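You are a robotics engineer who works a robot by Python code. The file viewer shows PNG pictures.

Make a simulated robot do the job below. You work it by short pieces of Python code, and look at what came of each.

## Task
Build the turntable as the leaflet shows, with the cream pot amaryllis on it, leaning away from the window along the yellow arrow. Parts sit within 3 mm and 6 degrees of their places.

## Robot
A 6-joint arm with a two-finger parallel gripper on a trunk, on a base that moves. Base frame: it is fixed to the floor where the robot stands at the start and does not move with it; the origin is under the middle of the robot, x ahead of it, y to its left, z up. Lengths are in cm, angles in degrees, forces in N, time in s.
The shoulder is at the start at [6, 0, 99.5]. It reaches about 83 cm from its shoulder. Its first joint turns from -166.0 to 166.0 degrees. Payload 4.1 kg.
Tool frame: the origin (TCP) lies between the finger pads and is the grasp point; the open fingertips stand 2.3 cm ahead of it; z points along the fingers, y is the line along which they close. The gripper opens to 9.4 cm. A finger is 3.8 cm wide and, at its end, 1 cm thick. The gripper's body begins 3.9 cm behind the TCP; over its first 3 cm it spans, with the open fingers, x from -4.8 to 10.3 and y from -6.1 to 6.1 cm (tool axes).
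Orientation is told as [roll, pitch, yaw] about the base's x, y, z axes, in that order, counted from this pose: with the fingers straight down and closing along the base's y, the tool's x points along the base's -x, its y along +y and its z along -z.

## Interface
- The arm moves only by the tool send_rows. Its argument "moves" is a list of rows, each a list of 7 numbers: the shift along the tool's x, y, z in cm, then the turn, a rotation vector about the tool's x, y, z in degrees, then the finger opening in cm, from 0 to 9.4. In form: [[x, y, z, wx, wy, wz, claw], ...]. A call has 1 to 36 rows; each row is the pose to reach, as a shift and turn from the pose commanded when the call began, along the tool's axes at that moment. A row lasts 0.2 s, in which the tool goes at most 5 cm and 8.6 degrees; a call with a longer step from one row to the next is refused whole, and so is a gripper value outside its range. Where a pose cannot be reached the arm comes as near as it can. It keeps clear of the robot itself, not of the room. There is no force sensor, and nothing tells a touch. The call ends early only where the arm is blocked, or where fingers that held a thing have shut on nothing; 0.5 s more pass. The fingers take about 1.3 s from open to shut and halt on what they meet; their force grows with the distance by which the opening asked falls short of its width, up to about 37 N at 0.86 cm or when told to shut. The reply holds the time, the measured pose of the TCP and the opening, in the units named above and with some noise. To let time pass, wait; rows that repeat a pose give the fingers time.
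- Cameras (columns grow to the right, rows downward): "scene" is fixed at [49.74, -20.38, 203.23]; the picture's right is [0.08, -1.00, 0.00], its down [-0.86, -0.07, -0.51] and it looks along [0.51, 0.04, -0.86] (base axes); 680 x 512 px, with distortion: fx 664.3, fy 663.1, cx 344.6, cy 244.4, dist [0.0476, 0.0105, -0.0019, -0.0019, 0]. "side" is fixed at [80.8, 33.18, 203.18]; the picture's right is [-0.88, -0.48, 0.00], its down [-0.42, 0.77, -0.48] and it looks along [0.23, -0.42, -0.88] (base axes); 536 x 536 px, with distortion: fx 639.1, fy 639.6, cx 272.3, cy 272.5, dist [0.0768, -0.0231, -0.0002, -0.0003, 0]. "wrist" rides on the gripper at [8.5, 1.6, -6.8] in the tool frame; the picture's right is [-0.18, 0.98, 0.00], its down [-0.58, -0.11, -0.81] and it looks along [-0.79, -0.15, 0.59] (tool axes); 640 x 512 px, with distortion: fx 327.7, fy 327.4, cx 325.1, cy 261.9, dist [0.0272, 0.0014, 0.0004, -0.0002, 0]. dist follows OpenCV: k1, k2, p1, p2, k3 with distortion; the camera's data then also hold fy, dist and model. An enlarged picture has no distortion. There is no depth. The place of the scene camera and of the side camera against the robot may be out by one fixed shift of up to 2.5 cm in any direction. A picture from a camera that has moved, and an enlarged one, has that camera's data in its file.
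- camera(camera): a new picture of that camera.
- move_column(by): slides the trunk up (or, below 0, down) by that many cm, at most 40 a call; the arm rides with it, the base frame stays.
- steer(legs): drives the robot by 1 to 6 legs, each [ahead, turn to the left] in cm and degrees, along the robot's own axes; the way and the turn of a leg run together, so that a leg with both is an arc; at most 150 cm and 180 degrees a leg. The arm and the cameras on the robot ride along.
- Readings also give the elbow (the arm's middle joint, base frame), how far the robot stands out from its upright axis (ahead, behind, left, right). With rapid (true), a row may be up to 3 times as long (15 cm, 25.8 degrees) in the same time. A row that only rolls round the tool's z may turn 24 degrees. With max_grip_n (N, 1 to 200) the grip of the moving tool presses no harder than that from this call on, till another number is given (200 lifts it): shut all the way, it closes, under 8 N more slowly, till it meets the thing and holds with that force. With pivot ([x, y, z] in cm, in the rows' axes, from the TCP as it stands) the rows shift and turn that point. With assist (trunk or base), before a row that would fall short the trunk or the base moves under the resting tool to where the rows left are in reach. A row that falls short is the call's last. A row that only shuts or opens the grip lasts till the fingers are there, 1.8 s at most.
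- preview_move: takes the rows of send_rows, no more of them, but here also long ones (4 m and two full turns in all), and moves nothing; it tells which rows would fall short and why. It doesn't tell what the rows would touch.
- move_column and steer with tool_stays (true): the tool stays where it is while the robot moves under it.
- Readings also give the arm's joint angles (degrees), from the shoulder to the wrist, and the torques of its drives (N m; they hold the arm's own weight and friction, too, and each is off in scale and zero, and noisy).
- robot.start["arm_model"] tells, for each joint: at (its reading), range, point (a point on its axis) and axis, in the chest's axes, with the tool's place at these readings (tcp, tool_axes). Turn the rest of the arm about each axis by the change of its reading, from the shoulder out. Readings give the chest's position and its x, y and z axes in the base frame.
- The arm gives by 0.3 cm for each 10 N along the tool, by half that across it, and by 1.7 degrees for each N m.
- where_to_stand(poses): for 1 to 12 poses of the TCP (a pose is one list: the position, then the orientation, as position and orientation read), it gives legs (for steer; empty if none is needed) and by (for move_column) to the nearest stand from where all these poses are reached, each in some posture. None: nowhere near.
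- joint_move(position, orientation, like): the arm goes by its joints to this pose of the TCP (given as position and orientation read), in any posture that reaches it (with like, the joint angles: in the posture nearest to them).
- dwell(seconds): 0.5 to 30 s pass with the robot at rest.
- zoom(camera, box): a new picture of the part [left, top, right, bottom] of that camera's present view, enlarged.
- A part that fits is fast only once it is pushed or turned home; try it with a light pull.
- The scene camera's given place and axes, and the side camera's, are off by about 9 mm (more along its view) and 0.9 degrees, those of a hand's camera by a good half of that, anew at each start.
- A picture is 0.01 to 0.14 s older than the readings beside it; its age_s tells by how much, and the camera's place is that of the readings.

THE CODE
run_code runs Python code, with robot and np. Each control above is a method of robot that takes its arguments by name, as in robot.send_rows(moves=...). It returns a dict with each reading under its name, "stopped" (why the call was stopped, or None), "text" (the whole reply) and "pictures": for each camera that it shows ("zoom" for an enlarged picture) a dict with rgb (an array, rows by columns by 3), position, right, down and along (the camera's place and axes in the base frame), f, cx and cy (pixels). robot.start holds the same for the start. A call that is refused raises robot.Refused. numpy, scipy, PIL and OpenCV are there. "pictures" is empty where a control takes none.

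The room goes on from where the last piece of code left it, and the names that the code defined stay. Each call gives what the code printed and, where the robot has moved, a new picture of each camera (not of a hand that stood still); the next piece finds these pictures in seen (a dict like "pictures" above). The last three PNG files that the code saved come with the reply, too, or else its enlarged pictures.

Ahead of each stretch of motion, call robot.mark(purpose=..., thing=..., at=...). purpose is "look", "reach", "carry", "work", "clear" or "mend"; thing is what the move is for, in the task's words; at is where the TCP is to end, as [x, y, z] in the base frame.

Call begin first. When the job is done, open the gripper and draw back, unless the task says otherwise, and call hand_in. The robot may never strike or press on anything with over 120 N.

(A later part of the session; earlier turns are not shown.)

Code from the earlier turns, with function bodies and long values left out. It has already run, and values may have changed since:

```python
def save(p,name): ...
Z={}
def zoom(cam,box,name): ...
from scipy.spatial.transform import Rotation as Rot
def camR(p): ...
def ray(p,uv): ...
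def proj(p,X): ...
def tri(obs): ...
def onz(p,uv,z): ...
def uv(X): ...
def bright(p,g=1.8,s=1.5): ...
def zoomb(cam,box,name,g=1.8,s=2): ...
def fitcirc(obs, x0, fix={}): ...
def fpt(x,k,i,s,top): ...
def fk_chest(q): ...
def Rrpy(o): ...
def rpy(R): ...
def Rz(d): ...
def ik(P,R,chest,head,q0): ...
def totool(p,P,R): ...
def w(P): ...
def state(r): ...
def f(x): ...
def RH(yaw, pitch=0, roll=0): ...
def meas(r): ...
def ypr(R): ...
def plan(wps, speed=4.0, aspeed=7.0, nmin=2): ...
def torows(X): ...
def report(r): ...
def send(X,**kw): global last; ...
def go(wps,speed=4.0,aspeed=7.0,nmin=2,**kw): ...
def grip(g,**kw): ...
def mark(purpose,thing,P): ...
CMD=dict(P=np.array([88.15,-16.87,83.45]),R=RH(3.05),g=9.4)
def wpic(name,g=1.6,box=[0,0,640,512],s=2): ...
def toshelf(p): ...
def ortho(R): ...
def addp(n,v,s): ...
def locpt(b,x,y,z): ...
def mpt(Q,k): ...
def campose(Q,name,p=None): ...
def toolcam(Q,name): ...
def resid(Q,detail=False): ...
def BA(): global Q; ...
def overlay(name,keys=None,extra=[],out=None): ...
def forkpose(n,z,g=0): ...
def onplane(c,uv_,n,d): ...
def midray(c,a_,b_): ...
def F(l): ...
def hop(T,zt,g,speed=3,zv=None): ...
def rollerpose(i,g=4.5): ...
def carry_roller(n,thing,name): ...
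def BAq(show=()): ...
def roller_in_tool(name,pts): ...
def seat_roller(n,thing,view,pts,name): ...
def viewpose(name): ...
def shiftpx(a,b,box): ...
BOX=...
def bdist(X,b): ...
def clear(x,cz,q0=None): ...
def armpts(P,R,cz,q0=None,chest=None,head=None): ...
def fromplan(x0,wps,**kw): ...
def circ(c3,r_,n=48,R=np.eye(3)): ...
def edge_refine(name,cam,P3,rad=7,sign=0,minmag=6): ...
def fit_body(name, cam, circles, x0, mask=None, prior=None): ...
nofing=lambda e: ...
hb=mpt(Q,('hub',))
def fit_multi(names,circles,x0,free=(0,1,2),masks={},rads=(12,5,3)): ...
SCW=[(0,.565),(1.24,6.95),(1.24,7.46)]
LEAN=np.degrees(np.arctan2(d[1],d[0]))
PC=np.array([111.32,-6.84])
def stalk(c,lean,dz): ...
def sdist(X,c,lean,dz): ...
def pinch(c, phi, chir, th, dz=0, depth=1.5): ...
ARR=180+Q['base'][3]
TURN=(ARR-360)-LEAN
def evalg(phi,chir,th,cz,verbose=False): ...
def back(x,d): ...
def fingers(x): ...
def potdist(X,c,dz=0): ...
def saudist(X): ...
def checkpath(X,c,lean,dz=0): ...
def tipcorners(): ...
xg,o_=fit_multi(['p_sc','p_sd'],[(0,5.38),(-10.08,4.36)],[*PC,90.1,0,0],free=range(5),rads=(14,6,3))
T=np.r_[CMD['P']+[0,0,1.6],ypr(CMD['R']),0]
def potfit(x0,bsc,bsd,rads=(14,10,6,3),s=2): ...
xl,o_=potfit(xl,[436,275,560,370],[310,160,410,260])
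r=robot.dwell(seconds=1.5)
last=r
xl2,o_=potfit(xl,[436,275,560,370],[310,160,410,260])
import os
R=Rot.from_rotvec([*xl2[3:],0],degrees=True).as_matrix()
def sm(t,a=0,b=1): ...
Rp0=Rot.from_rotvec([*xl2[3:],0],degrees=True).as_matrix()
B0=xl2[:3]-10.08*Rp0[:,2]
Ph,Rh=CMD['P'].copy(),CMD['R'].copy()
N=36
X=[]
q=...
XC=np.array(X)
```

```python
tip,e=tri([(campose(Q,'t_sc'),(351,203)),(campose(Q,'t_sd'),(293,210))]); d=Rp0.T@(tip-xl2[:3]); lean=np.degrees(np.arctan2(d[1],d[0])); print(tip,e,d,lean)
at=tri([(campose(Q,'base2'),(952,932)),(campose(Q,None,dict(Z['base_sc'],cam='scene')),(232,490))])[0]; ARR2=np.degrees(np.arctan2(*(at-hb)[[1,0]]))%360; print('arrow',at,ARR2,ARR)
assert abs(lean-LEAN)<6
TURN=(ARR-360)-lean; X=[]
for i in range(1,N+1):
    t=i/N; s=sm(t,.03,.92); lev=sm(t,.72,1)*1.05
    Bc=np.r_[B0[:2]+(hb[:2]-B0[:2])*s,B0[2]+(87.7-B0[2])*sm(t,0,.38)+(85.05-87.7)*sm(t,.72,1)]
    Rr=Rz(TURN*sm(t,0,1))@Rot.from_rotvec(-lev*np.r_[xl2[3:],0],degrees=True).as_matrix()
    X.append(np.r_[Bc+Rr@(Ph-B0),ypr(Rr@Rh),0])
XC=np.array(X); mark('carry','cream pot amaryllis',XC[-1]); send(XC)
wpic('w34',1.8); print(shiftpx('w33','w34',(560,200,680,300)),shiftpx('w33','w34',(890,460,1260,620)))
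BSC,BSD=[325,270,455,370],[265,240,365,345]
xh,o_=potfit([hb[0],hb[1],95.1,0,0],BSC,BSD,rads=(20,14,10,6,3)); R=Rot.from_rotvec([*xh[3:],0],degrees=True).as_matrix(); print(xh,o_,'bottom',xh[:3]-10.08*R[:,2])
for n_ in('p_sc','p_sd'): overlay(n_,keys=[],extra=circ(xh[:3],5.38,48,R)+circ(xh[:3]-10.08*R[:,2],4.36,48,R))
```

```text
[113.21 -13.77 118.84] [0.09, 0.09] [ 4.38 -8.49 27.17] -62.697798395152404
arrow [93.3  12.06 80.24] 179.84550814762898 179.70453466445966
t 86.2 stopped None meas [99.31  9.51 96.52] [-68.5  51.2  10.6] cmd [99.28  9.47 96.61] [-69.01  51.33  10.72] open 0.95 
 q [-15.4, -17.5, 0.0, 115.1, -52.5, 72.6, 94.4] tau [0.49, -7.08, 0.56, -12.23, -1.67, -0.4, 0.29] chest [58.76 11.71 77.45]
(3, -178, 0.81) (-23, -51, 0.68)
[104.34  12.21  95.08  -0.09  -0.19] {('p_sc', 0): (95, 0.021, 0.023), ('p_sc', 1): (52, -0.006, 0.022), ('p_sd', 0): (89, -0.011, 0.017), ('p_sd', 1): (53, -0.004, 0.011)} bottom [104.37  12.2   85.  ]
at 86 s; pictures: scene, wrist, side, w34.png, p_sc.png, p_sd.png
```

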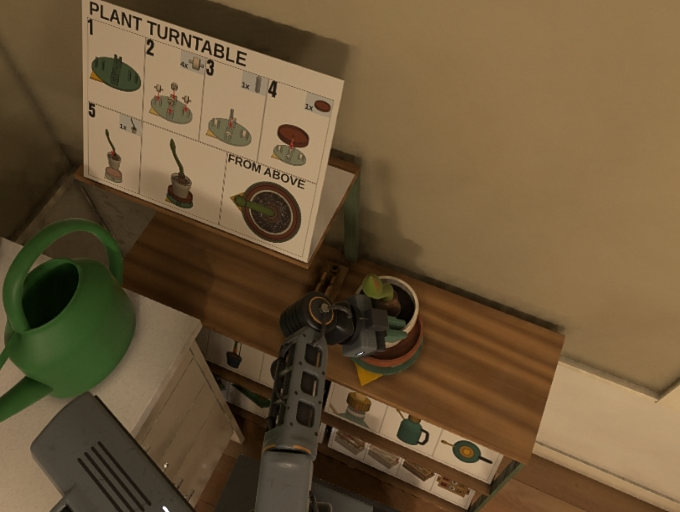

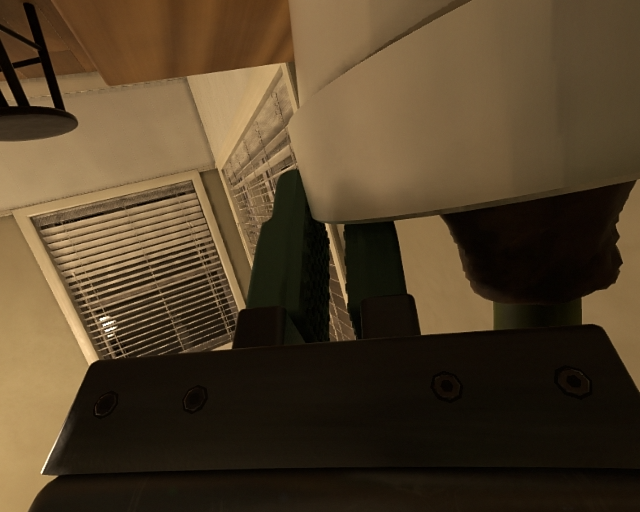

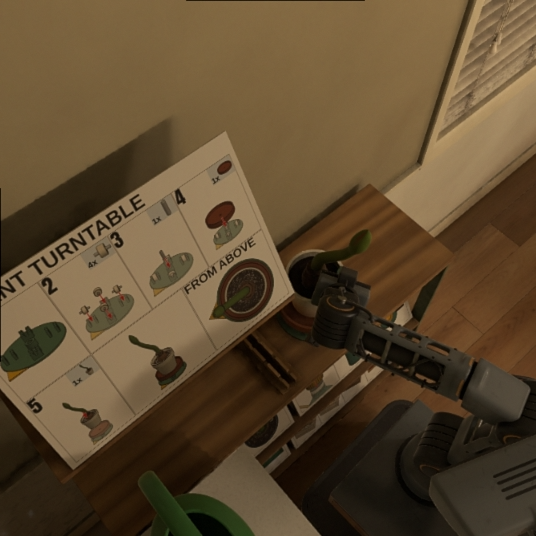

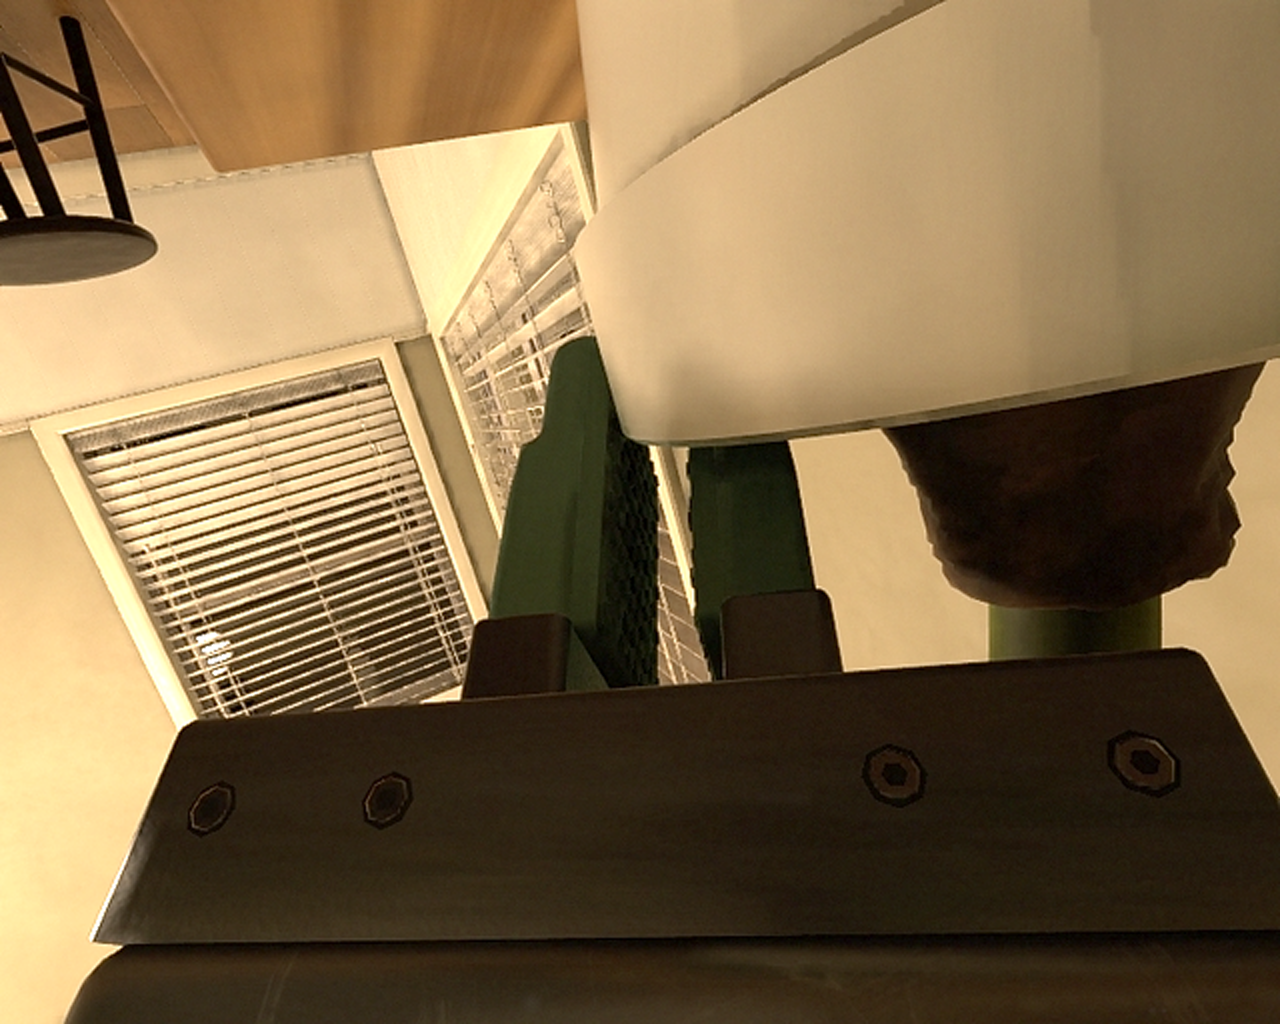

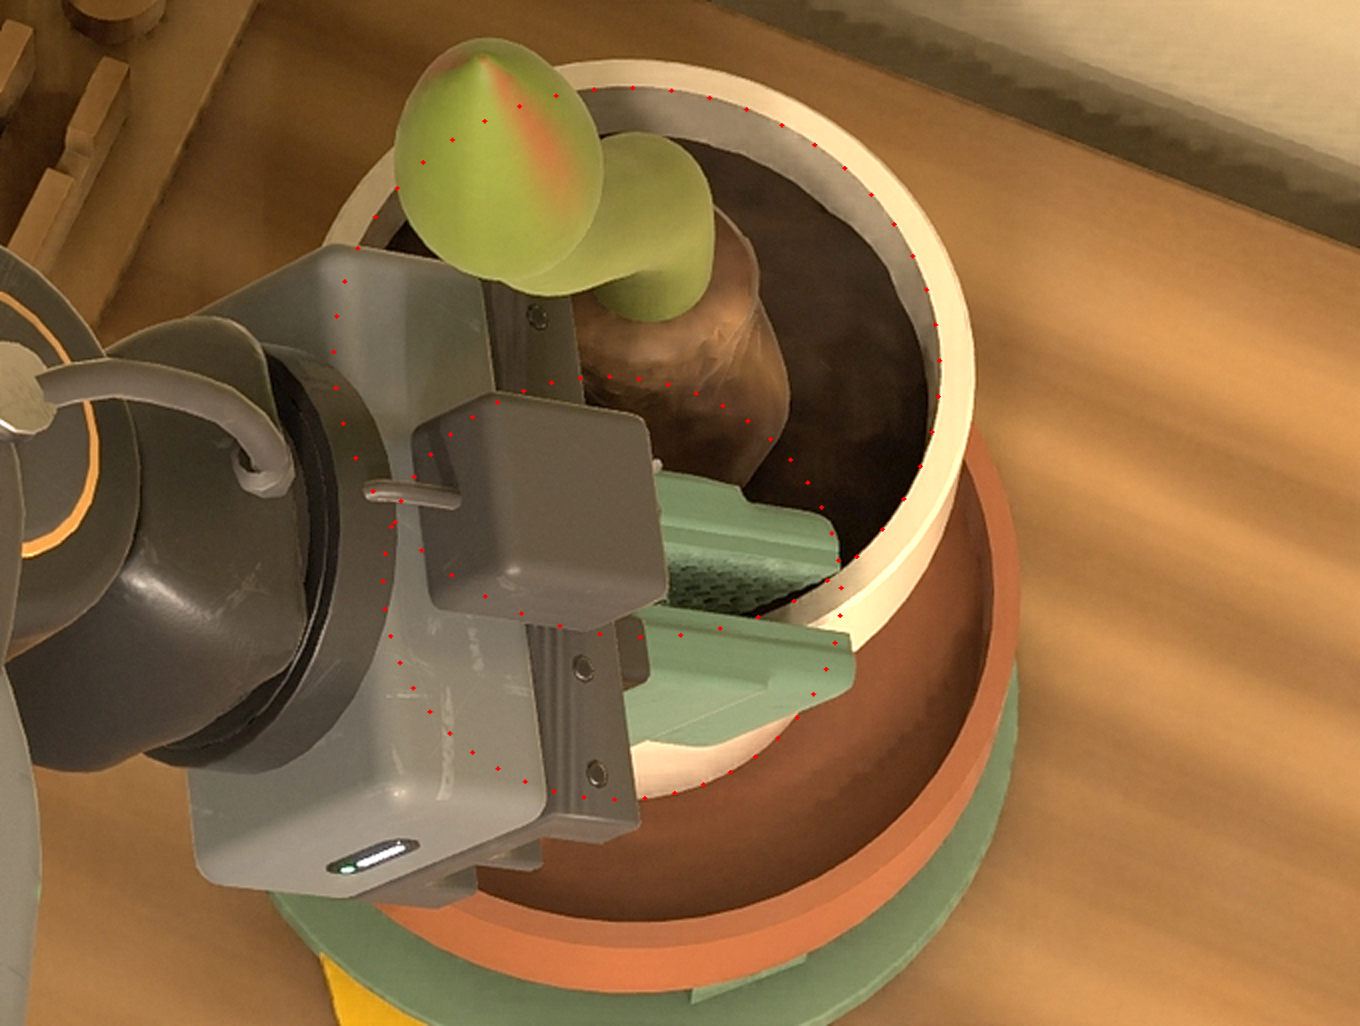

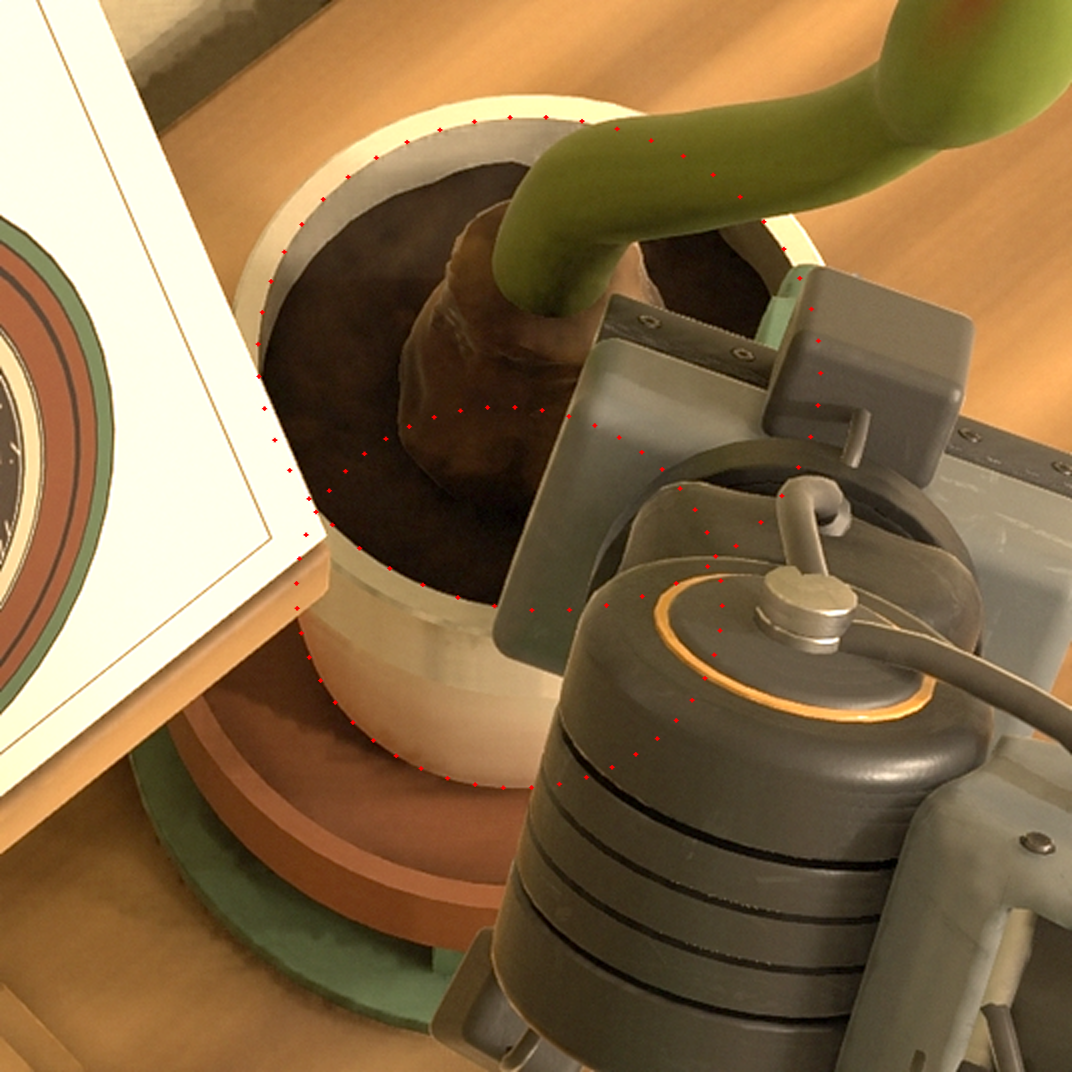

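```python
zoomb('side',[320,200,410,290],'t_sd',1.8,1)
o,d=ray(campose(Q,'p_sc'),(483,54)); tip=o+d*(xh[2]+27.18-o[2])/d[2]; dd=R.T@(tip-xh[:3]); print(tip,dd,np.degrees(np.arctan2(dd[1],dd[0]))%360,proj(campose(Q,'t_sd'),tip))
print(fit_multi(['p_sc','p_sd'],SCW[1:],[hb[0],hb[1],84.39,0,0],rads=(5,3))[0])
```

```text
[ 95.13  12.21 122.26] [-9.11 -0.04 27.21] 180.28235512464985 [[282.51 170.8 ]]
[104.5   11.97  84.14   0.     0.  ]
at 86 s; pictures: t_sd.png
```

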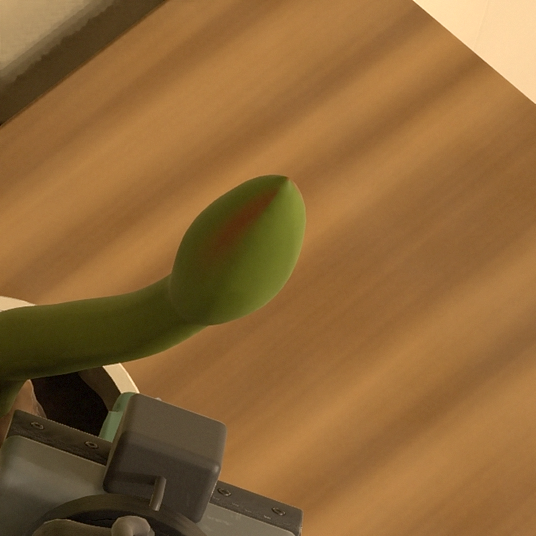

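```python
P=CMD['P']; a=ypr(CMD['R']); T=np.r_[P+[.05,-.14,-.75],a,0]; H=T.copy(); H[2]=P[2]-.15
mark('carry','cream pot amaryllis',T); go([H,T],speed=.3)
xh,o_=potfit([hb[0],hb[1],94.47,0,0],BSC,BSD,rads=(10,6,3)); R=Rot.from_rotvec([*xh[3:],0],degrees=True).as_matrix(); print(xh,o_,'bottom',xh[:3]-10.08*R[:,2])
print(fit_multi(['p_sc','p_sd'],[(0,5.38),(-10.08,4.36)],[hb[0],hb[1],94.47,0,0],free=(0,1),rads=(10,6,3)))
os.remove('p_sd.png')
```

```text
t 87.3 stopped None meas [99.35  9.36 96.  ] [-68.6  51.2  10.6] cmd [99.33  9.33 95.86] [-69.01  51.33  10.72] open 0.95 
 q [-15.0, -17.3, 0.0, 115.9, -52.7, 71.6, 95.0] tau [0.01, -7.95, 0.49, -11.58, -1.63, -0.32, 0.3] chest [58.75 11.71 77.45]
[104.52  12.04  94.51  -0.11  -0.23] {('p_sc', 0): (92, 0.031, 0.031), ('p_sc', 1): (48, -0.014, 0.018), ('p_sd', 0): (92, -0.007, 0.015), ('p_sd', 1): (56, -0.003, 0.008)} bottom [104.56  12.03  84.43]
(array([104.57,  12.03,  94.47,   0.  ,   0.  ]), {('p_sc', 0): (94, 0.01, 0.01), ('p_sc', 1): (49, -0.014, 0.022), ('p_sd', 0): (86, -0.024, 0.03), ('p_sd', 1): (57, -0.007, 0.017)})
at 87 s; pictures: scene, wrist, side, p_sc.png
```

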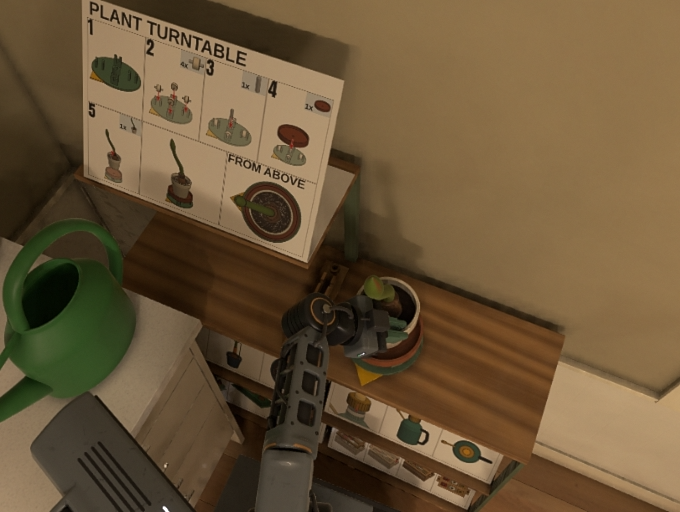

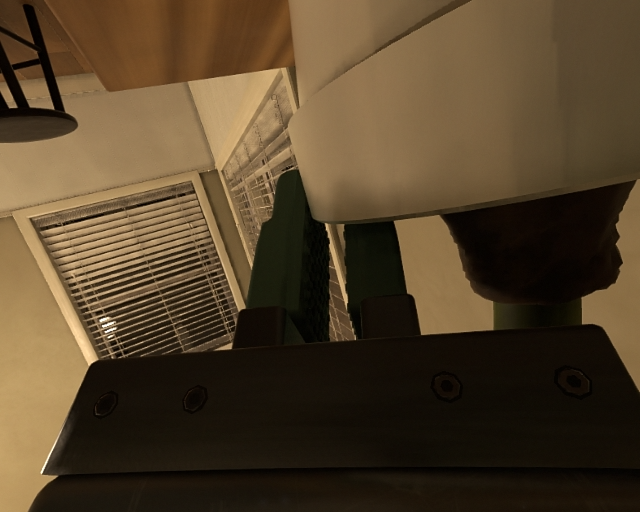

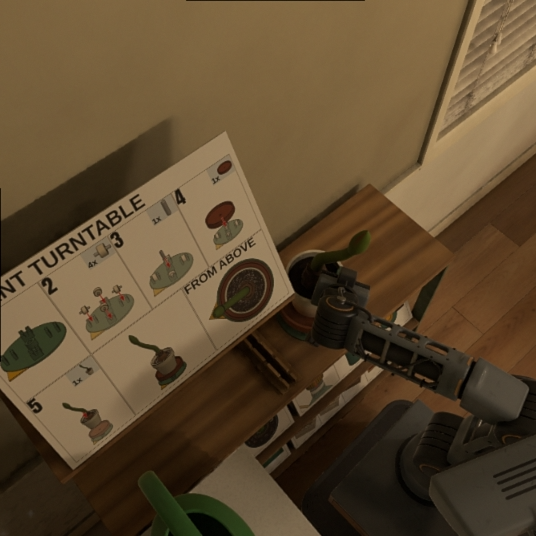

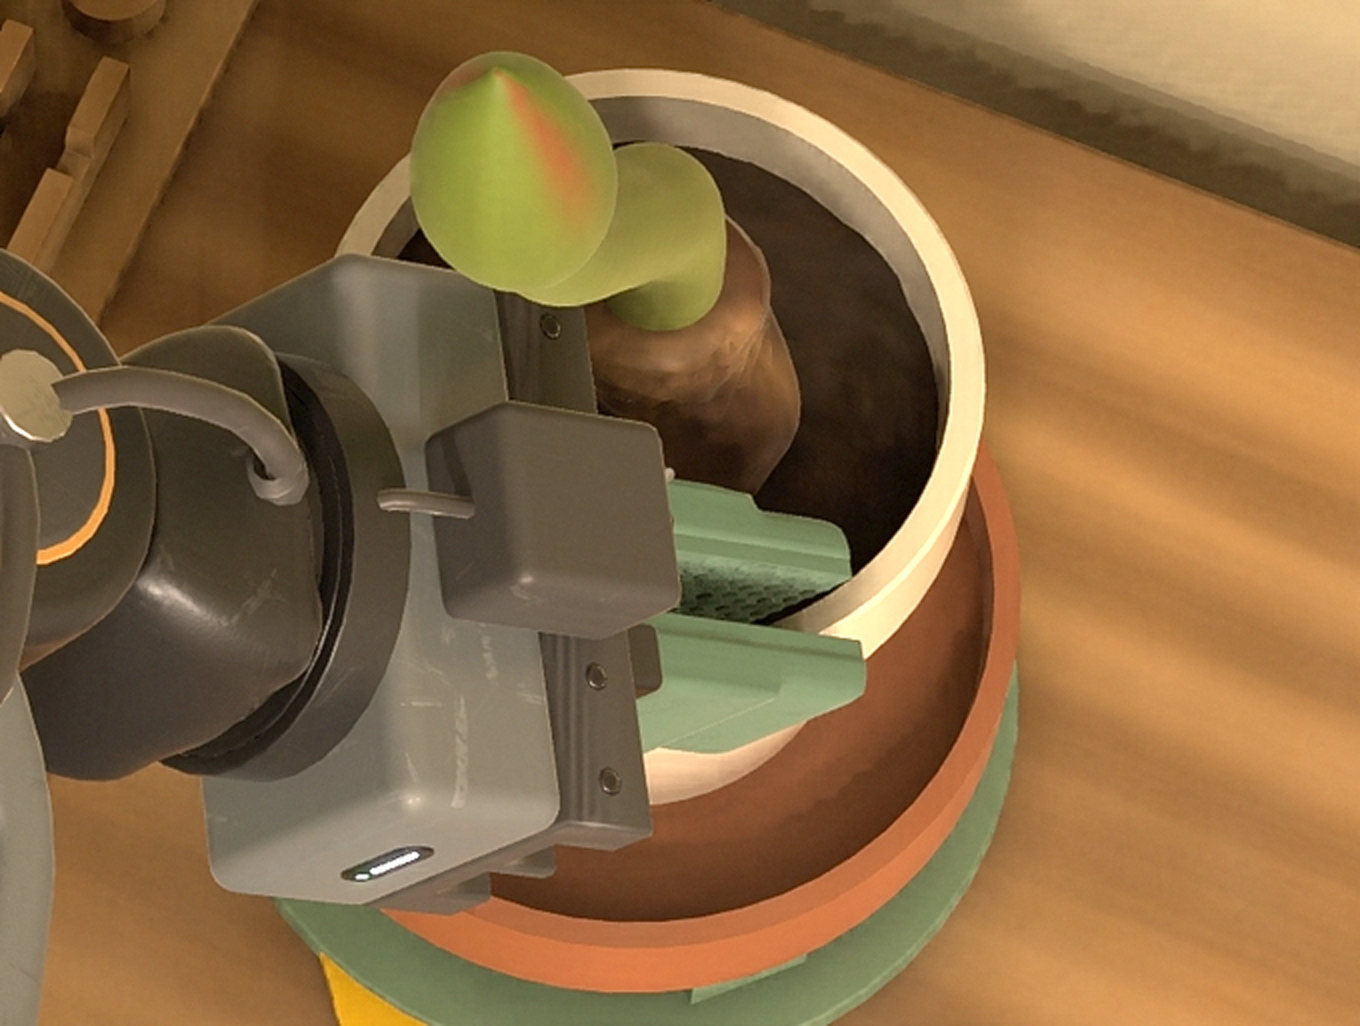

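```python
P=CMD['P']; T=np.r_[P+[-.09,0,-.17],a,0]; H=T.copy(); H[2]=P[2]-.03
mark('carry','cream pot amaryllis',T); send([H,(H+T)/2,T])
xh,o_=potfit([hb[0],hb[1],94.47,0,0],BSC,BSD,rads=(10,6,3)); R=Rot.from_rotvec([*xh[3:],0],degrees=True).as_matrix(); print(xh,o_,'bottom',xh[:3]-10.08*R[:,2])
os.remove('p_sd.png'); os.remove('p_sc.png')
```

```text
t 88.0 stopped None meas [99.16  9.31 96.03] [-69.   51.3  11.1] cmd [99.24  9.33 95.69] [-69.01  51.33  10.72] open 0.95 
 q [-15.2, -17.7, 0.0, 116.3, -53.0, 71.5, 95.5] tau [-0.83, -5.04, 0.72, -8.68, -0.77, -0.15, 0.22] chest [58.74 11.7  77.45]
[104.37  12.    94.49   0.04  -0.7 ] {('p_sc', 0): (101, 0.02, 0.022), ('p_sc', 1): (45, -0.014, 0.016), ('p_sd', 0): (93, -0.016, 0.018), ('p_sd', 1): (54, -0.001, 0.014)} bottom [104.5   12.01  84.41]
at 88 s; pictures: scene, wrist, side, 199_zoom.png, 200_zoom.png
```

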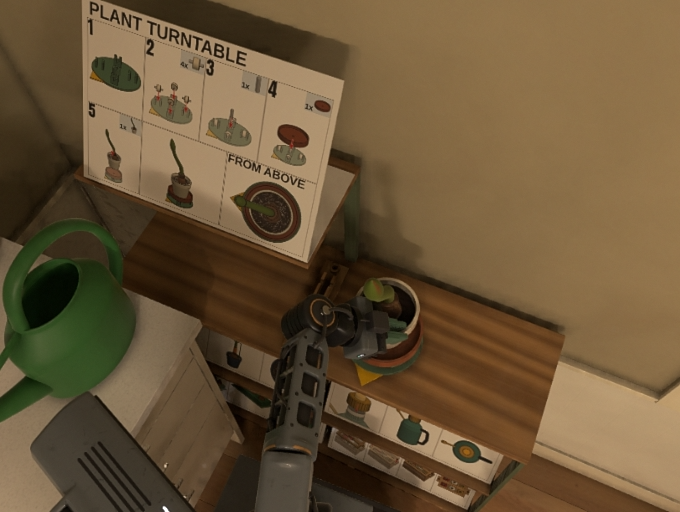

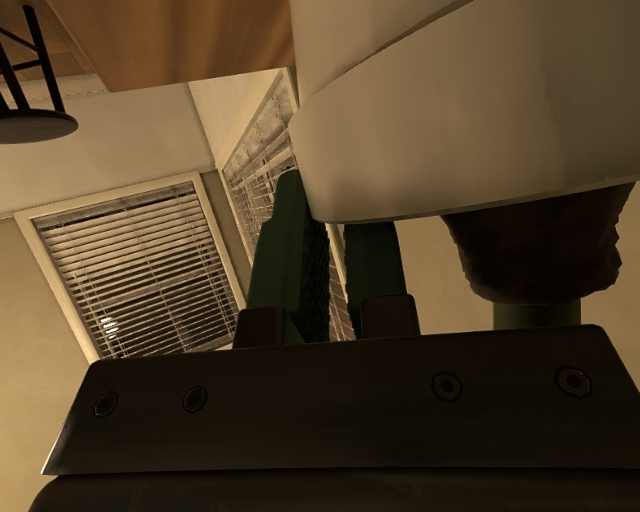

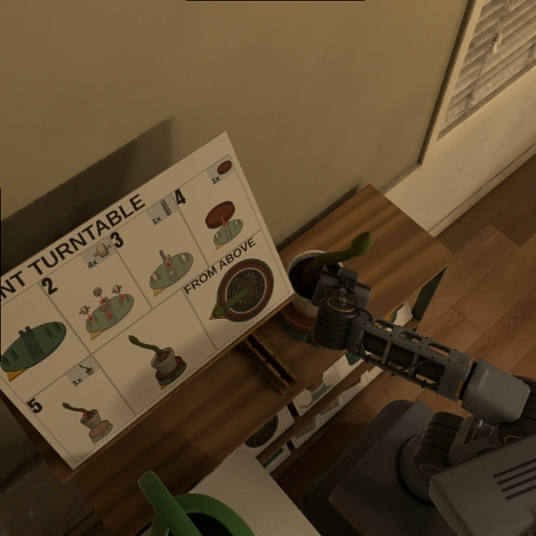

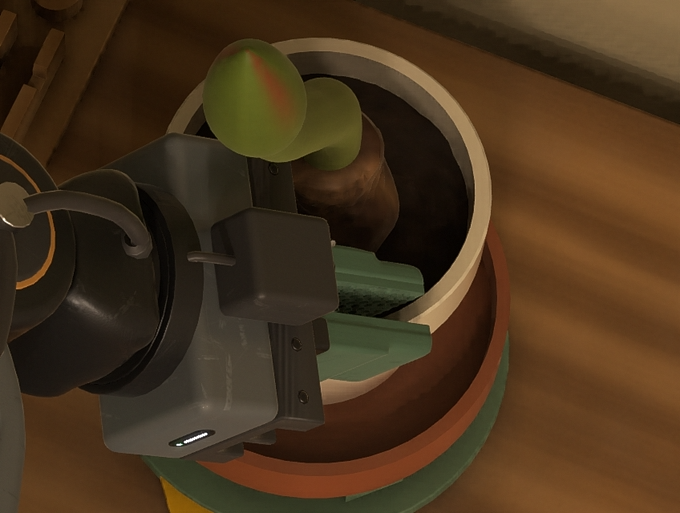

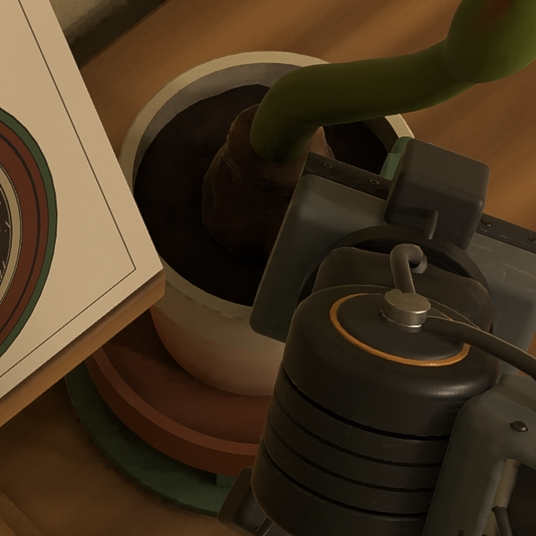

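```python
mark('clear','cream pot amaryllis',CMD['P']); grip(2.15)
xh,o_=potfit([hb[0],hb[1],94.47,0,0],BSC,BSD,rads=(10,6,3)); R=Rot.from_rotvec([*xh[3:],0],degrees=True).as_matrix(); print(xh,o_,'bottom',xh[:3]-10.08*R[:,2])
os.remove('p_sd.png')
x0=np.r_[CMD['P'],ypr(CMD['R']),2.15]
b1,b2=back(x0,3),back(x0,5.5); b2[0]-=.6
WP=[b1,b2,[91.5,12,101,-62,40,5,5],[88.5,6,101,-55,28,0,9.4]]
XR=plan(WP,2,6); checkpath(XR,xh[:2],180,4.4); print(robot.preview_move(moves=torows(XR))['text']); print(XR[:,6])
```

```text
t 88.8 stopped None meas [99.24  9.35 95.76] [-68.5  51.4  10.2] cmd [99.24  9.33 95.69] [-69.01  51.33  10.72] open 2.18 
 q [-15.3, -17.4, 0.0, 116.5, -53.0, 71.7, 95.5] tau [0.35, -5.04, 0.35, -7.86, -0.73, -0.05, 0.01] chest [58.72 11.71 77.44]
[104.46  12.04  94.45  -0.25   0.01] {('p_sc', 0): (106, 0.013, 0.017), ('p_sc', 1): (43, -0.012, 0.024), ('p_sd', 0): (87, -0.015, 0.017), ('p_sd', 1): (52, -0.001, 0.005)} bottom [104.46  12.    84.37]
[ 99.    9.7  96.1 -69.   51.3] [-53.  73.  96.] (3.7, 'wrist', 'ledge') stalk (0.7, 'fing') pot (0.4, 'fing') sau 6.6
[ 98.4  10.5  96.8 -69.   51.3] [-53.  75.  96.] (3.7, 'wrist', 'ledge') stalk (1.0, 'fing') pot (0.4, 'fing') sau 7.9
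[ 97.4  11.7  97.9 -69.   51.3] [-52.  79.  96.] (4.0, 'wrist', 'ledge') stalk (1.9, 'fing') pot (0.7, 'fing') sau 9.2
[ 96.1  12.5  98.9 -68.5  50.4] [-51.  82.  95.] (5.1, 'wrist', 'ledge') stalk (3.1, 'hand') pot (1.8, 'fing') sau 10.3
[ 94.4  12.6  99.8 -66.4  47.1] [-47.  84.  92.] (6.0, 'hand', 'ledge') stalk (3.7, 'hand') pot (3.0, 'fing') sau 11.4
[ 92.8  12.  100.4 -63.8  42.9] [-43.  86.  86.] (7.0, 'hand', 'ledge') stalk (4.3, 'hand') pot (4.3, 'fing') sau 12.1
[ 91.5  10.8 100.7 -61.4  38.8] [-38.  86.  80.] (8.6, 'hand', 'ledge') stalk (4.5, 'hand') pot (5.1, 'fing') sau 12.5
[ 90.3   9.3 100.9 -59.1  35. ] [-33.  86.  72.] (10.2, 'hand', 'ledge') stalk (4.8, 'hand') pot (5.7, 'fing') sau 12.8
[ 89.4   7.7 101.  -57.   31.4] [-28.  86.  64.] (11.6, 'wrist', 'ledge') stalk (5.0, 'hand') pot (6.3, 'fing') sau 13.0
[ 88.8   6.6 101.  -55.7  29.1] [-25.  86.  58.] (12.4, 'wrist', 'ledge') stalk (5.4, 'hand') pot (6.7, 'fing') sau 13.1
[ 88.5   6.  101.  -55.   28. ] [-23.  86.  55.] (12.9, 'wrist', 'ledge') stalk (5.7, 'hand') pot (6.9, 'fing') sau 13.2
would fall short: row 8, 9, 10, 11 (row 8: the arm would meet the robot's body; short by 1.4 cm and 3.0 degrees; the last pose is in reach with the trunk moved by -5.0 cm; with assist the robot looks for a place from which the rows are in reach)
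[2.15 2.15 2.15 2.38 3.21 4.33 5.62 6.9  8.16 8.99 9.4 ]
at 89 s; pictures: scene, wrist, side, p_sc.png
```

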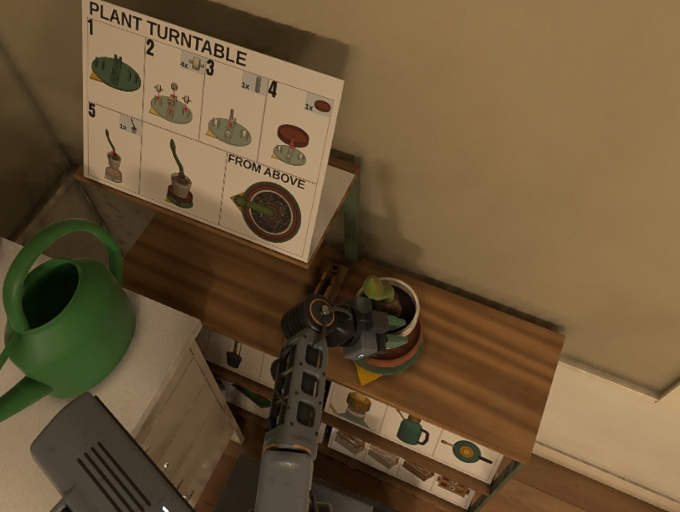

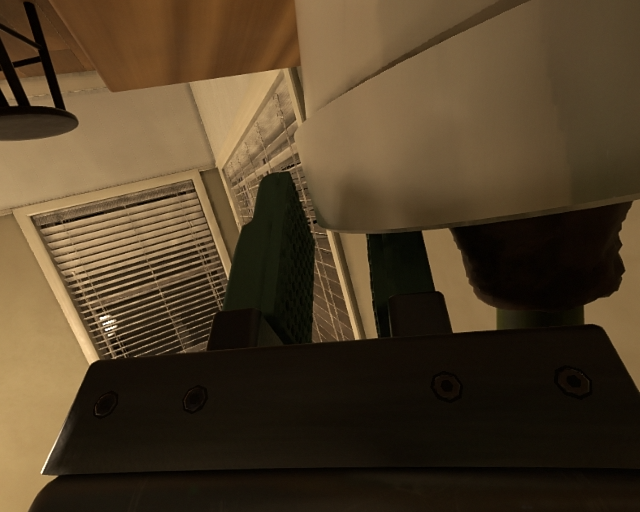

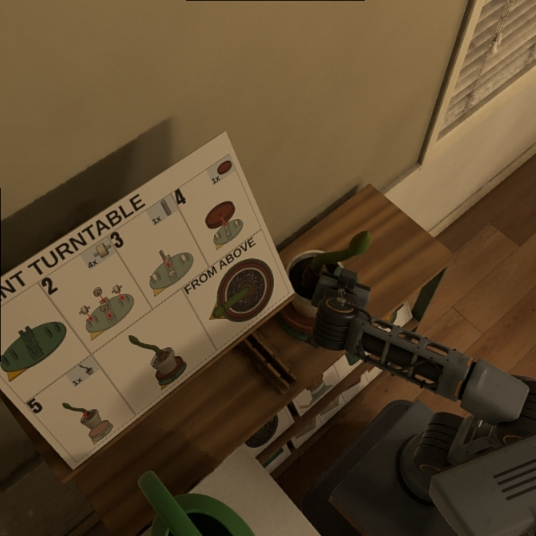

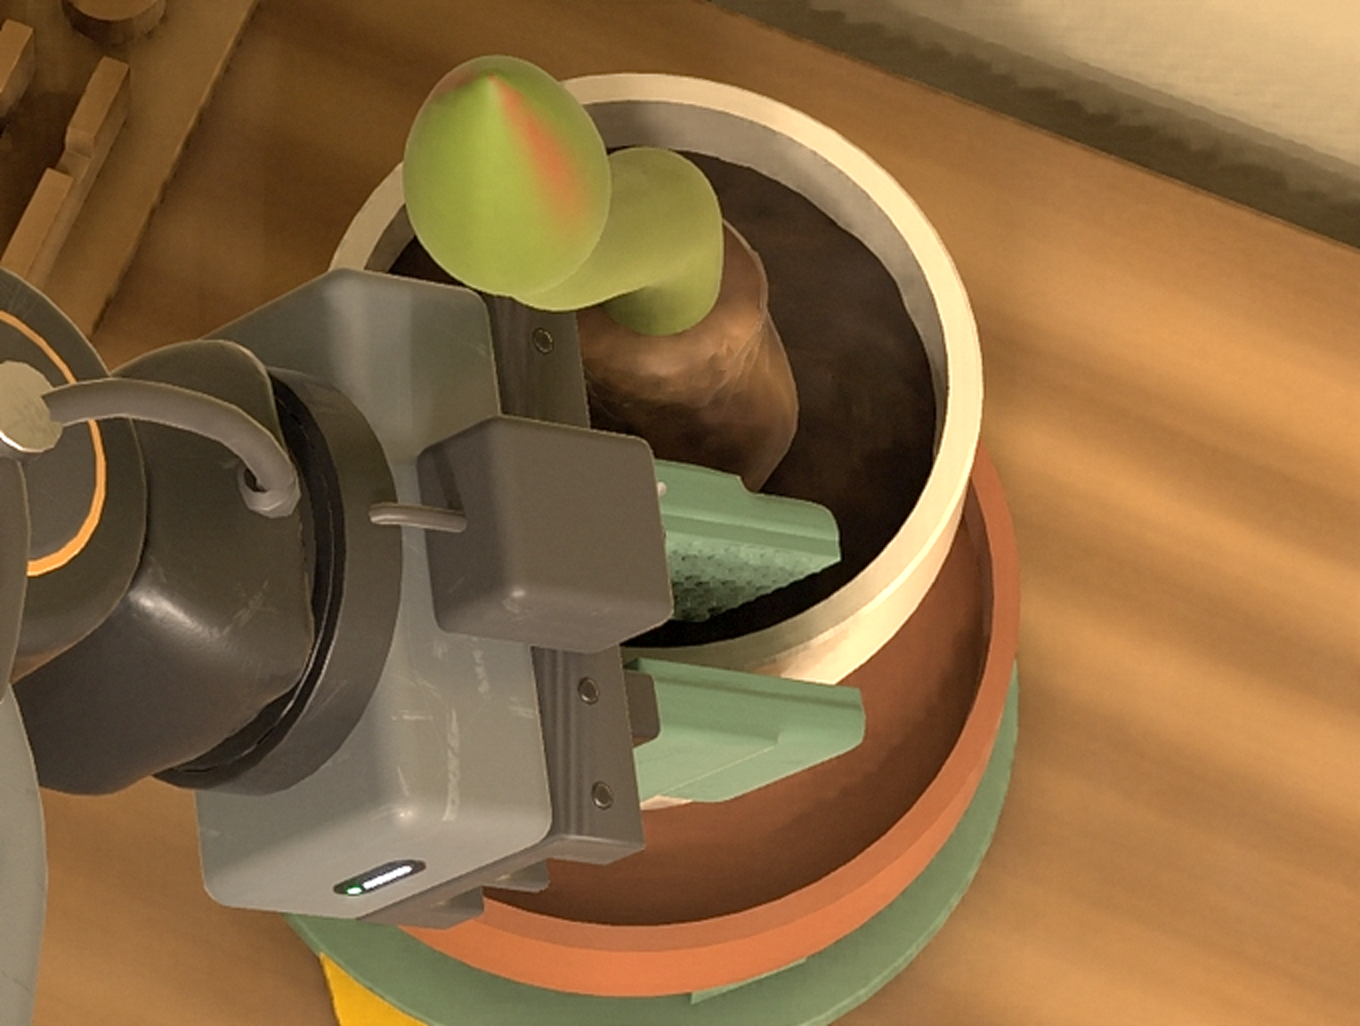

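```python
WP=[b1,b2,[93.5,17,100,-69,51,5,4.5],[90.5,22,100,-69,51,0,9.4]]
XR=plan(WP,2,6); checkpath(XR,xh[:2],180,4.4); t=robot.preview_move(moves=torows(XR))['text']; print(t)
assert 'every row' in t
mark('clear','cream pot amaryllis',WP[-1]); send(XR)
xh,o_=potfit([hb[0],hb[1],94.47,0,0],[325,270,455,392],[265,222,385,350],rads=(10,6,3)); R=Rot.from_rotvec([*xh[3:],0],degrees=True).as_matrix(); print(xh,o_,'bottom',xh[:3]-10.08*R[:,2])
print('saucer',fit_multi(['p_sc','p_sd'],SCW[1:],[hb[0],hb[1],84.39,0,0],rads=(5,3)))
for n_ in('p_sc','p_sd'): overlay(n_,keys=[],extra=[at,Q['arR'],Q['arL'],np.r_[hb[:2]+[-9.5,0.03],121.63]])
```

```text
[ 99.    9.7  96.1 -69.   51.3] [-53.  73.  96.] (3.7, 'wrist', 'ledge') stalk (0.7, 'fing') pot (0.4, 'fing') sau 6.6
[ 98.4  10.5  96.8 -69.   51.3] [-53.  75.  96.] (3.6, 'wrist', 'ledge') stalk (0.9, 'fing') pot (0.4, 'fing') sau 7.8
[ 97.5  11.7  97.9 -69.   51.3] [-52.  79.  96.] (4.0, 'wrist', 'ledge') stalk (1.9, 'fing') pot (0.7, 'fing') sau 9.2
[ 96.4  12.8  98.8 -69.   51.3] [-52.  83.  97.] (4.7, 'wrist', 'ledge') stalk (2.9, 'fing') pot (1.7, 'fing') sau 10.2
[ 95.3  14.2  99.3 -69.   51.2] [-52.  87.  98.] (4.4, 'hand', 'ledge') stalk (3.9, 'fing') pot (2.5, 'fing') sau 10.9
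[ 94.3  15.7  99.7 -69.   51.1] [-51.  93. 100.] (3.7, 'hand', 'ledge') stalk (4.9, 'fing') pot (3.5, 'fing') sau 11.4
[ 93.4  17.3  99.9 -69.   51.1] [-51.  97. 102.] (3.8, 'hand', 'ledge') stalk (6.0, 'fing') pot (4.6, 'fing') sau 11.7
[ 92.4  18.9  99.9 -69.   51. ] [-50. 101. 104.] (4.3, 'hand', 'ledge') stalk (7.3, 'fing') pot (5.8, 'fing') sau 12.1
[ 91.4  20.4 100.  -69.   51. ] [-49. 105. 107.] (4.9, 'hand', 'ledge') stalk (8.6, 'fing') pot (7.0, 'fing') sau 12.6
[ 90.8  21.5 100.  -69.   51. ] [-48. 108. 108.] (5.3, 'hand', 'ledge') stalk (9.6, 'fing') pot (7.7, 'fing') sau 13.0
[ 90.5  22.  100.  -69.   51. ] [-47. 109. 109.] (5.5, 'hand', 'ledge') stalk (10.0, 'fing') pot (8.1, 'fing') sau 13.3
every row is in reach
t 91.4 stopped None meas [ 90.39  22.04 100.  ] [-68.7  51.1  -0.2] cmd [ 90.5  22.  100. ] [-69.  51.  -0.] open 9.37 
 q [-44.5, -12.1, 0.0, 104.1, -47.3, 109.1, 108.9] tau [0.26, -5.81, 0.25, -7.01, -0.65, 0.34, 0.01] chest [58.71 11.71 77.45]
[104.46  12.06  94.47  -0.17  -0.05] {('p_sc', 0): (141, 0.009, 0.013), ('p_sc', 1): (81, 0.002, 0.013), ('p_sd', 0): (130, -0.004, 0.015), ('p_sd', 1): (77, -0.009, 0.01)} bottom [104.47  12.03  84.39]
saucer (array([104.35,  12.01,  84.33,   0.  ,   0.  ]), {('p_sc', 0): (68, 0.009, 0.009), ('p_sc', 1): (69, 0.009, 0.015), ('p_sd', 0): (85, -0.005, 0.011), ('p_sd', 1): (83, -0.004, 0.011)})
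at 91 s; pictures: scene, wrist, side, p_sc.png, p_sd.png
```

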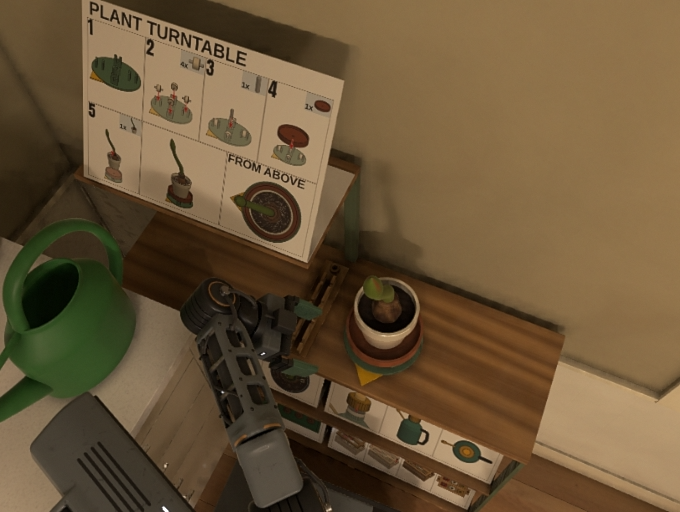

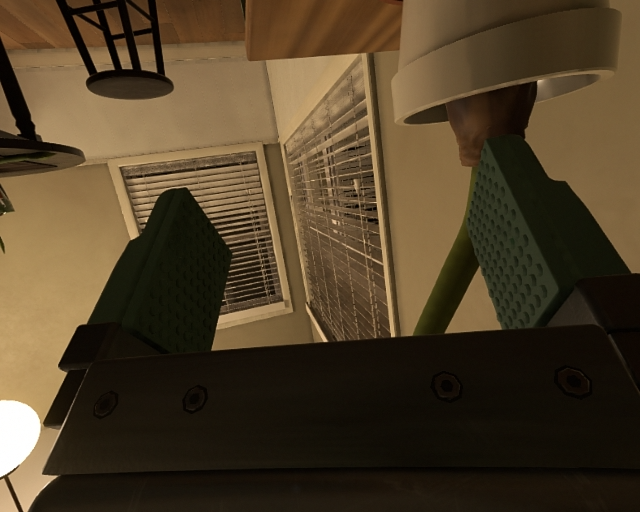

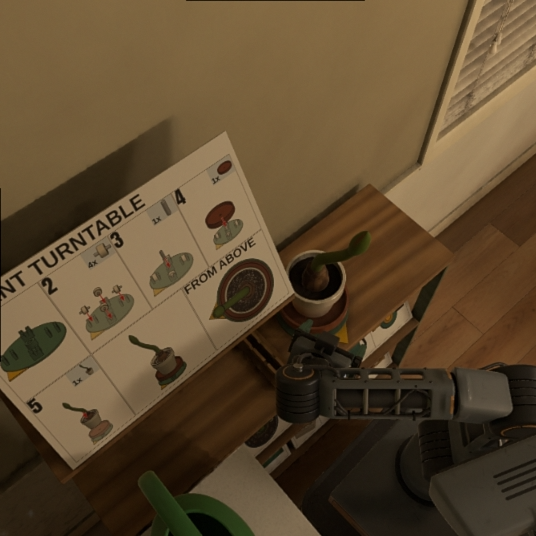

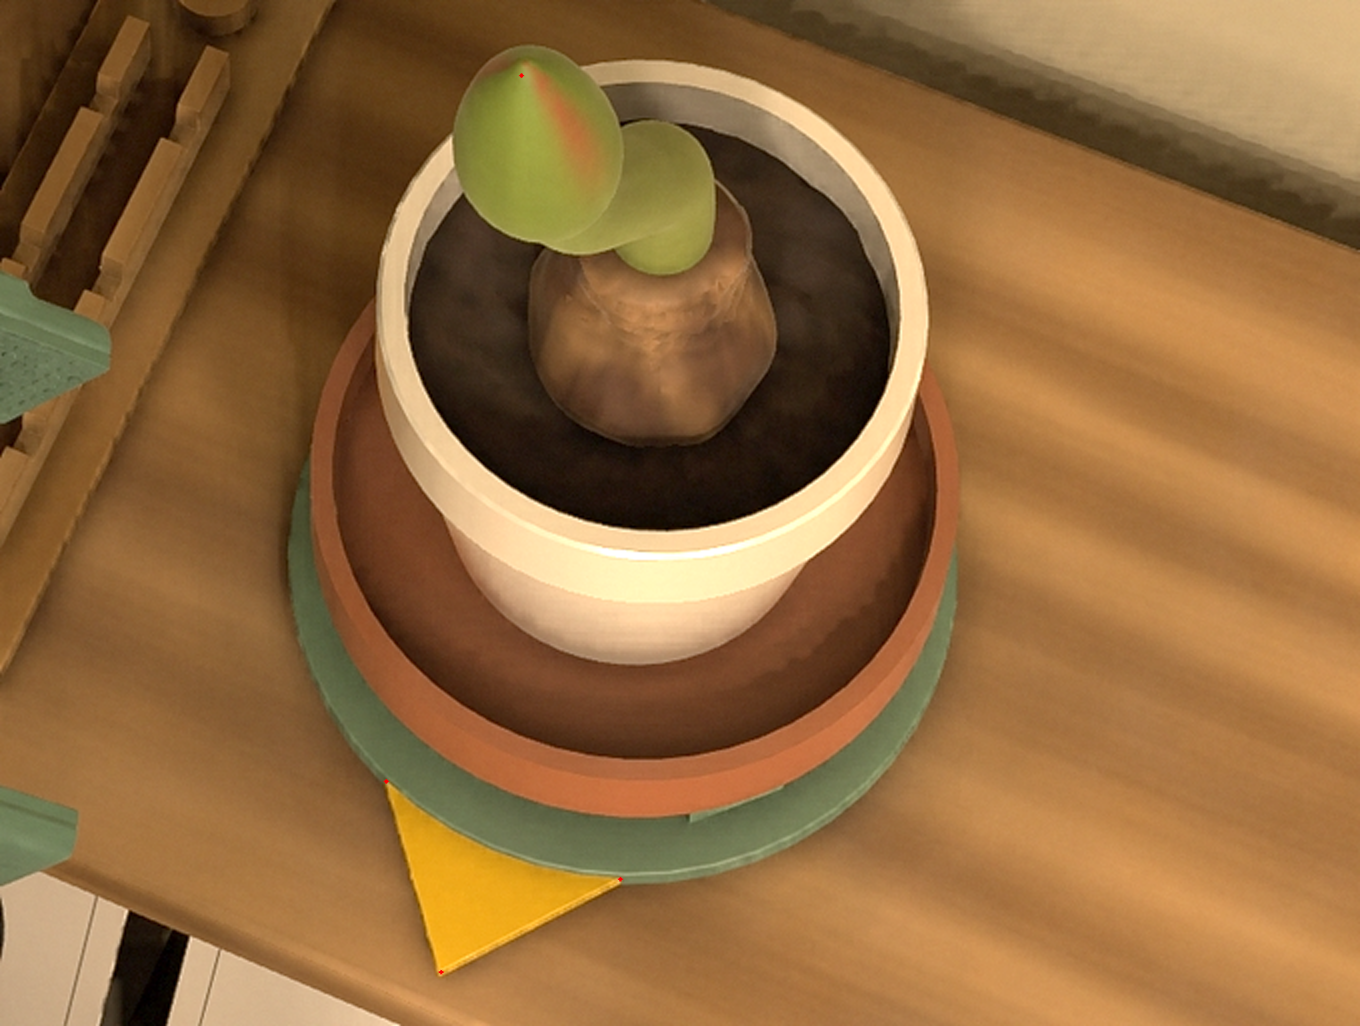

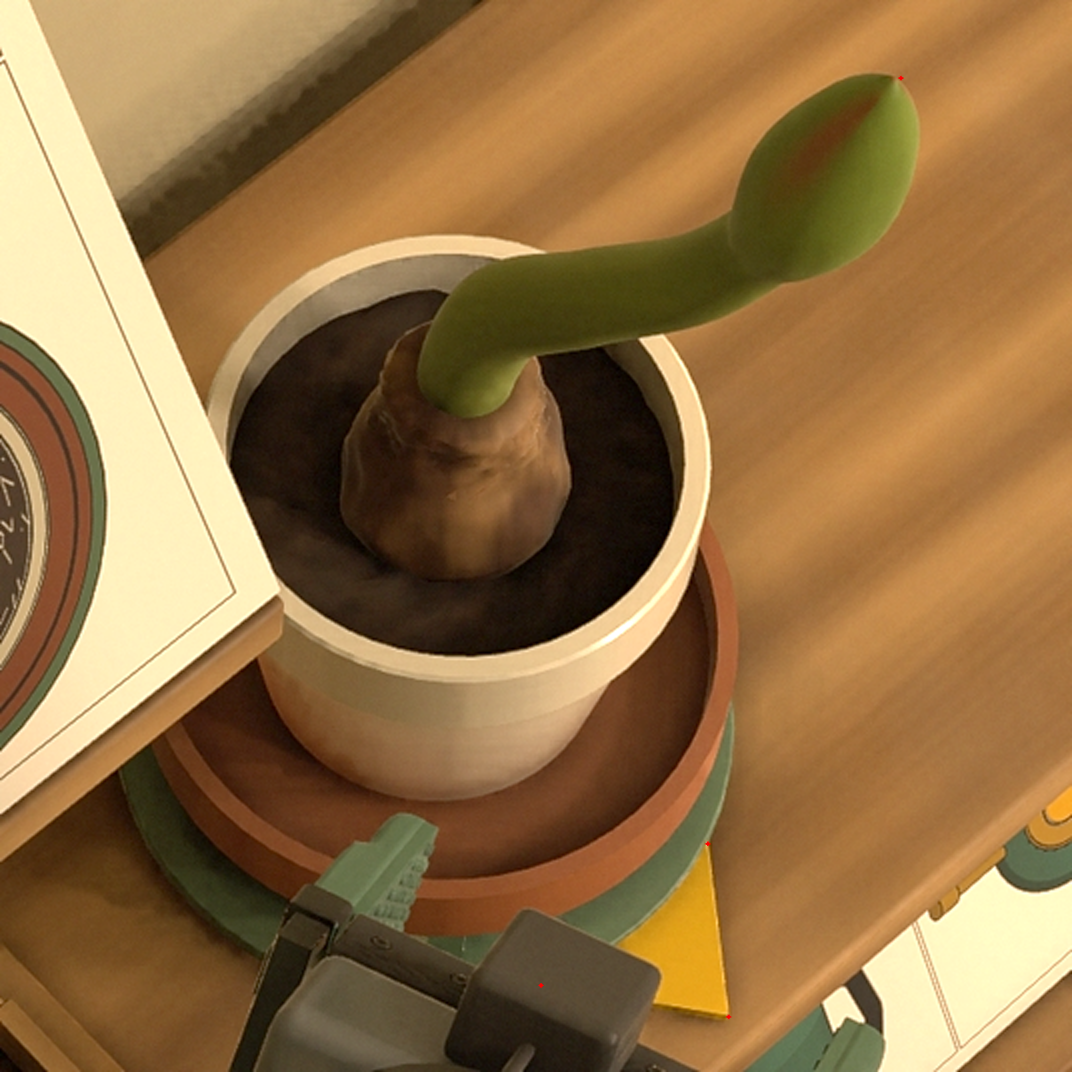

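Request:
hand_in()

```text
Handed in.
```

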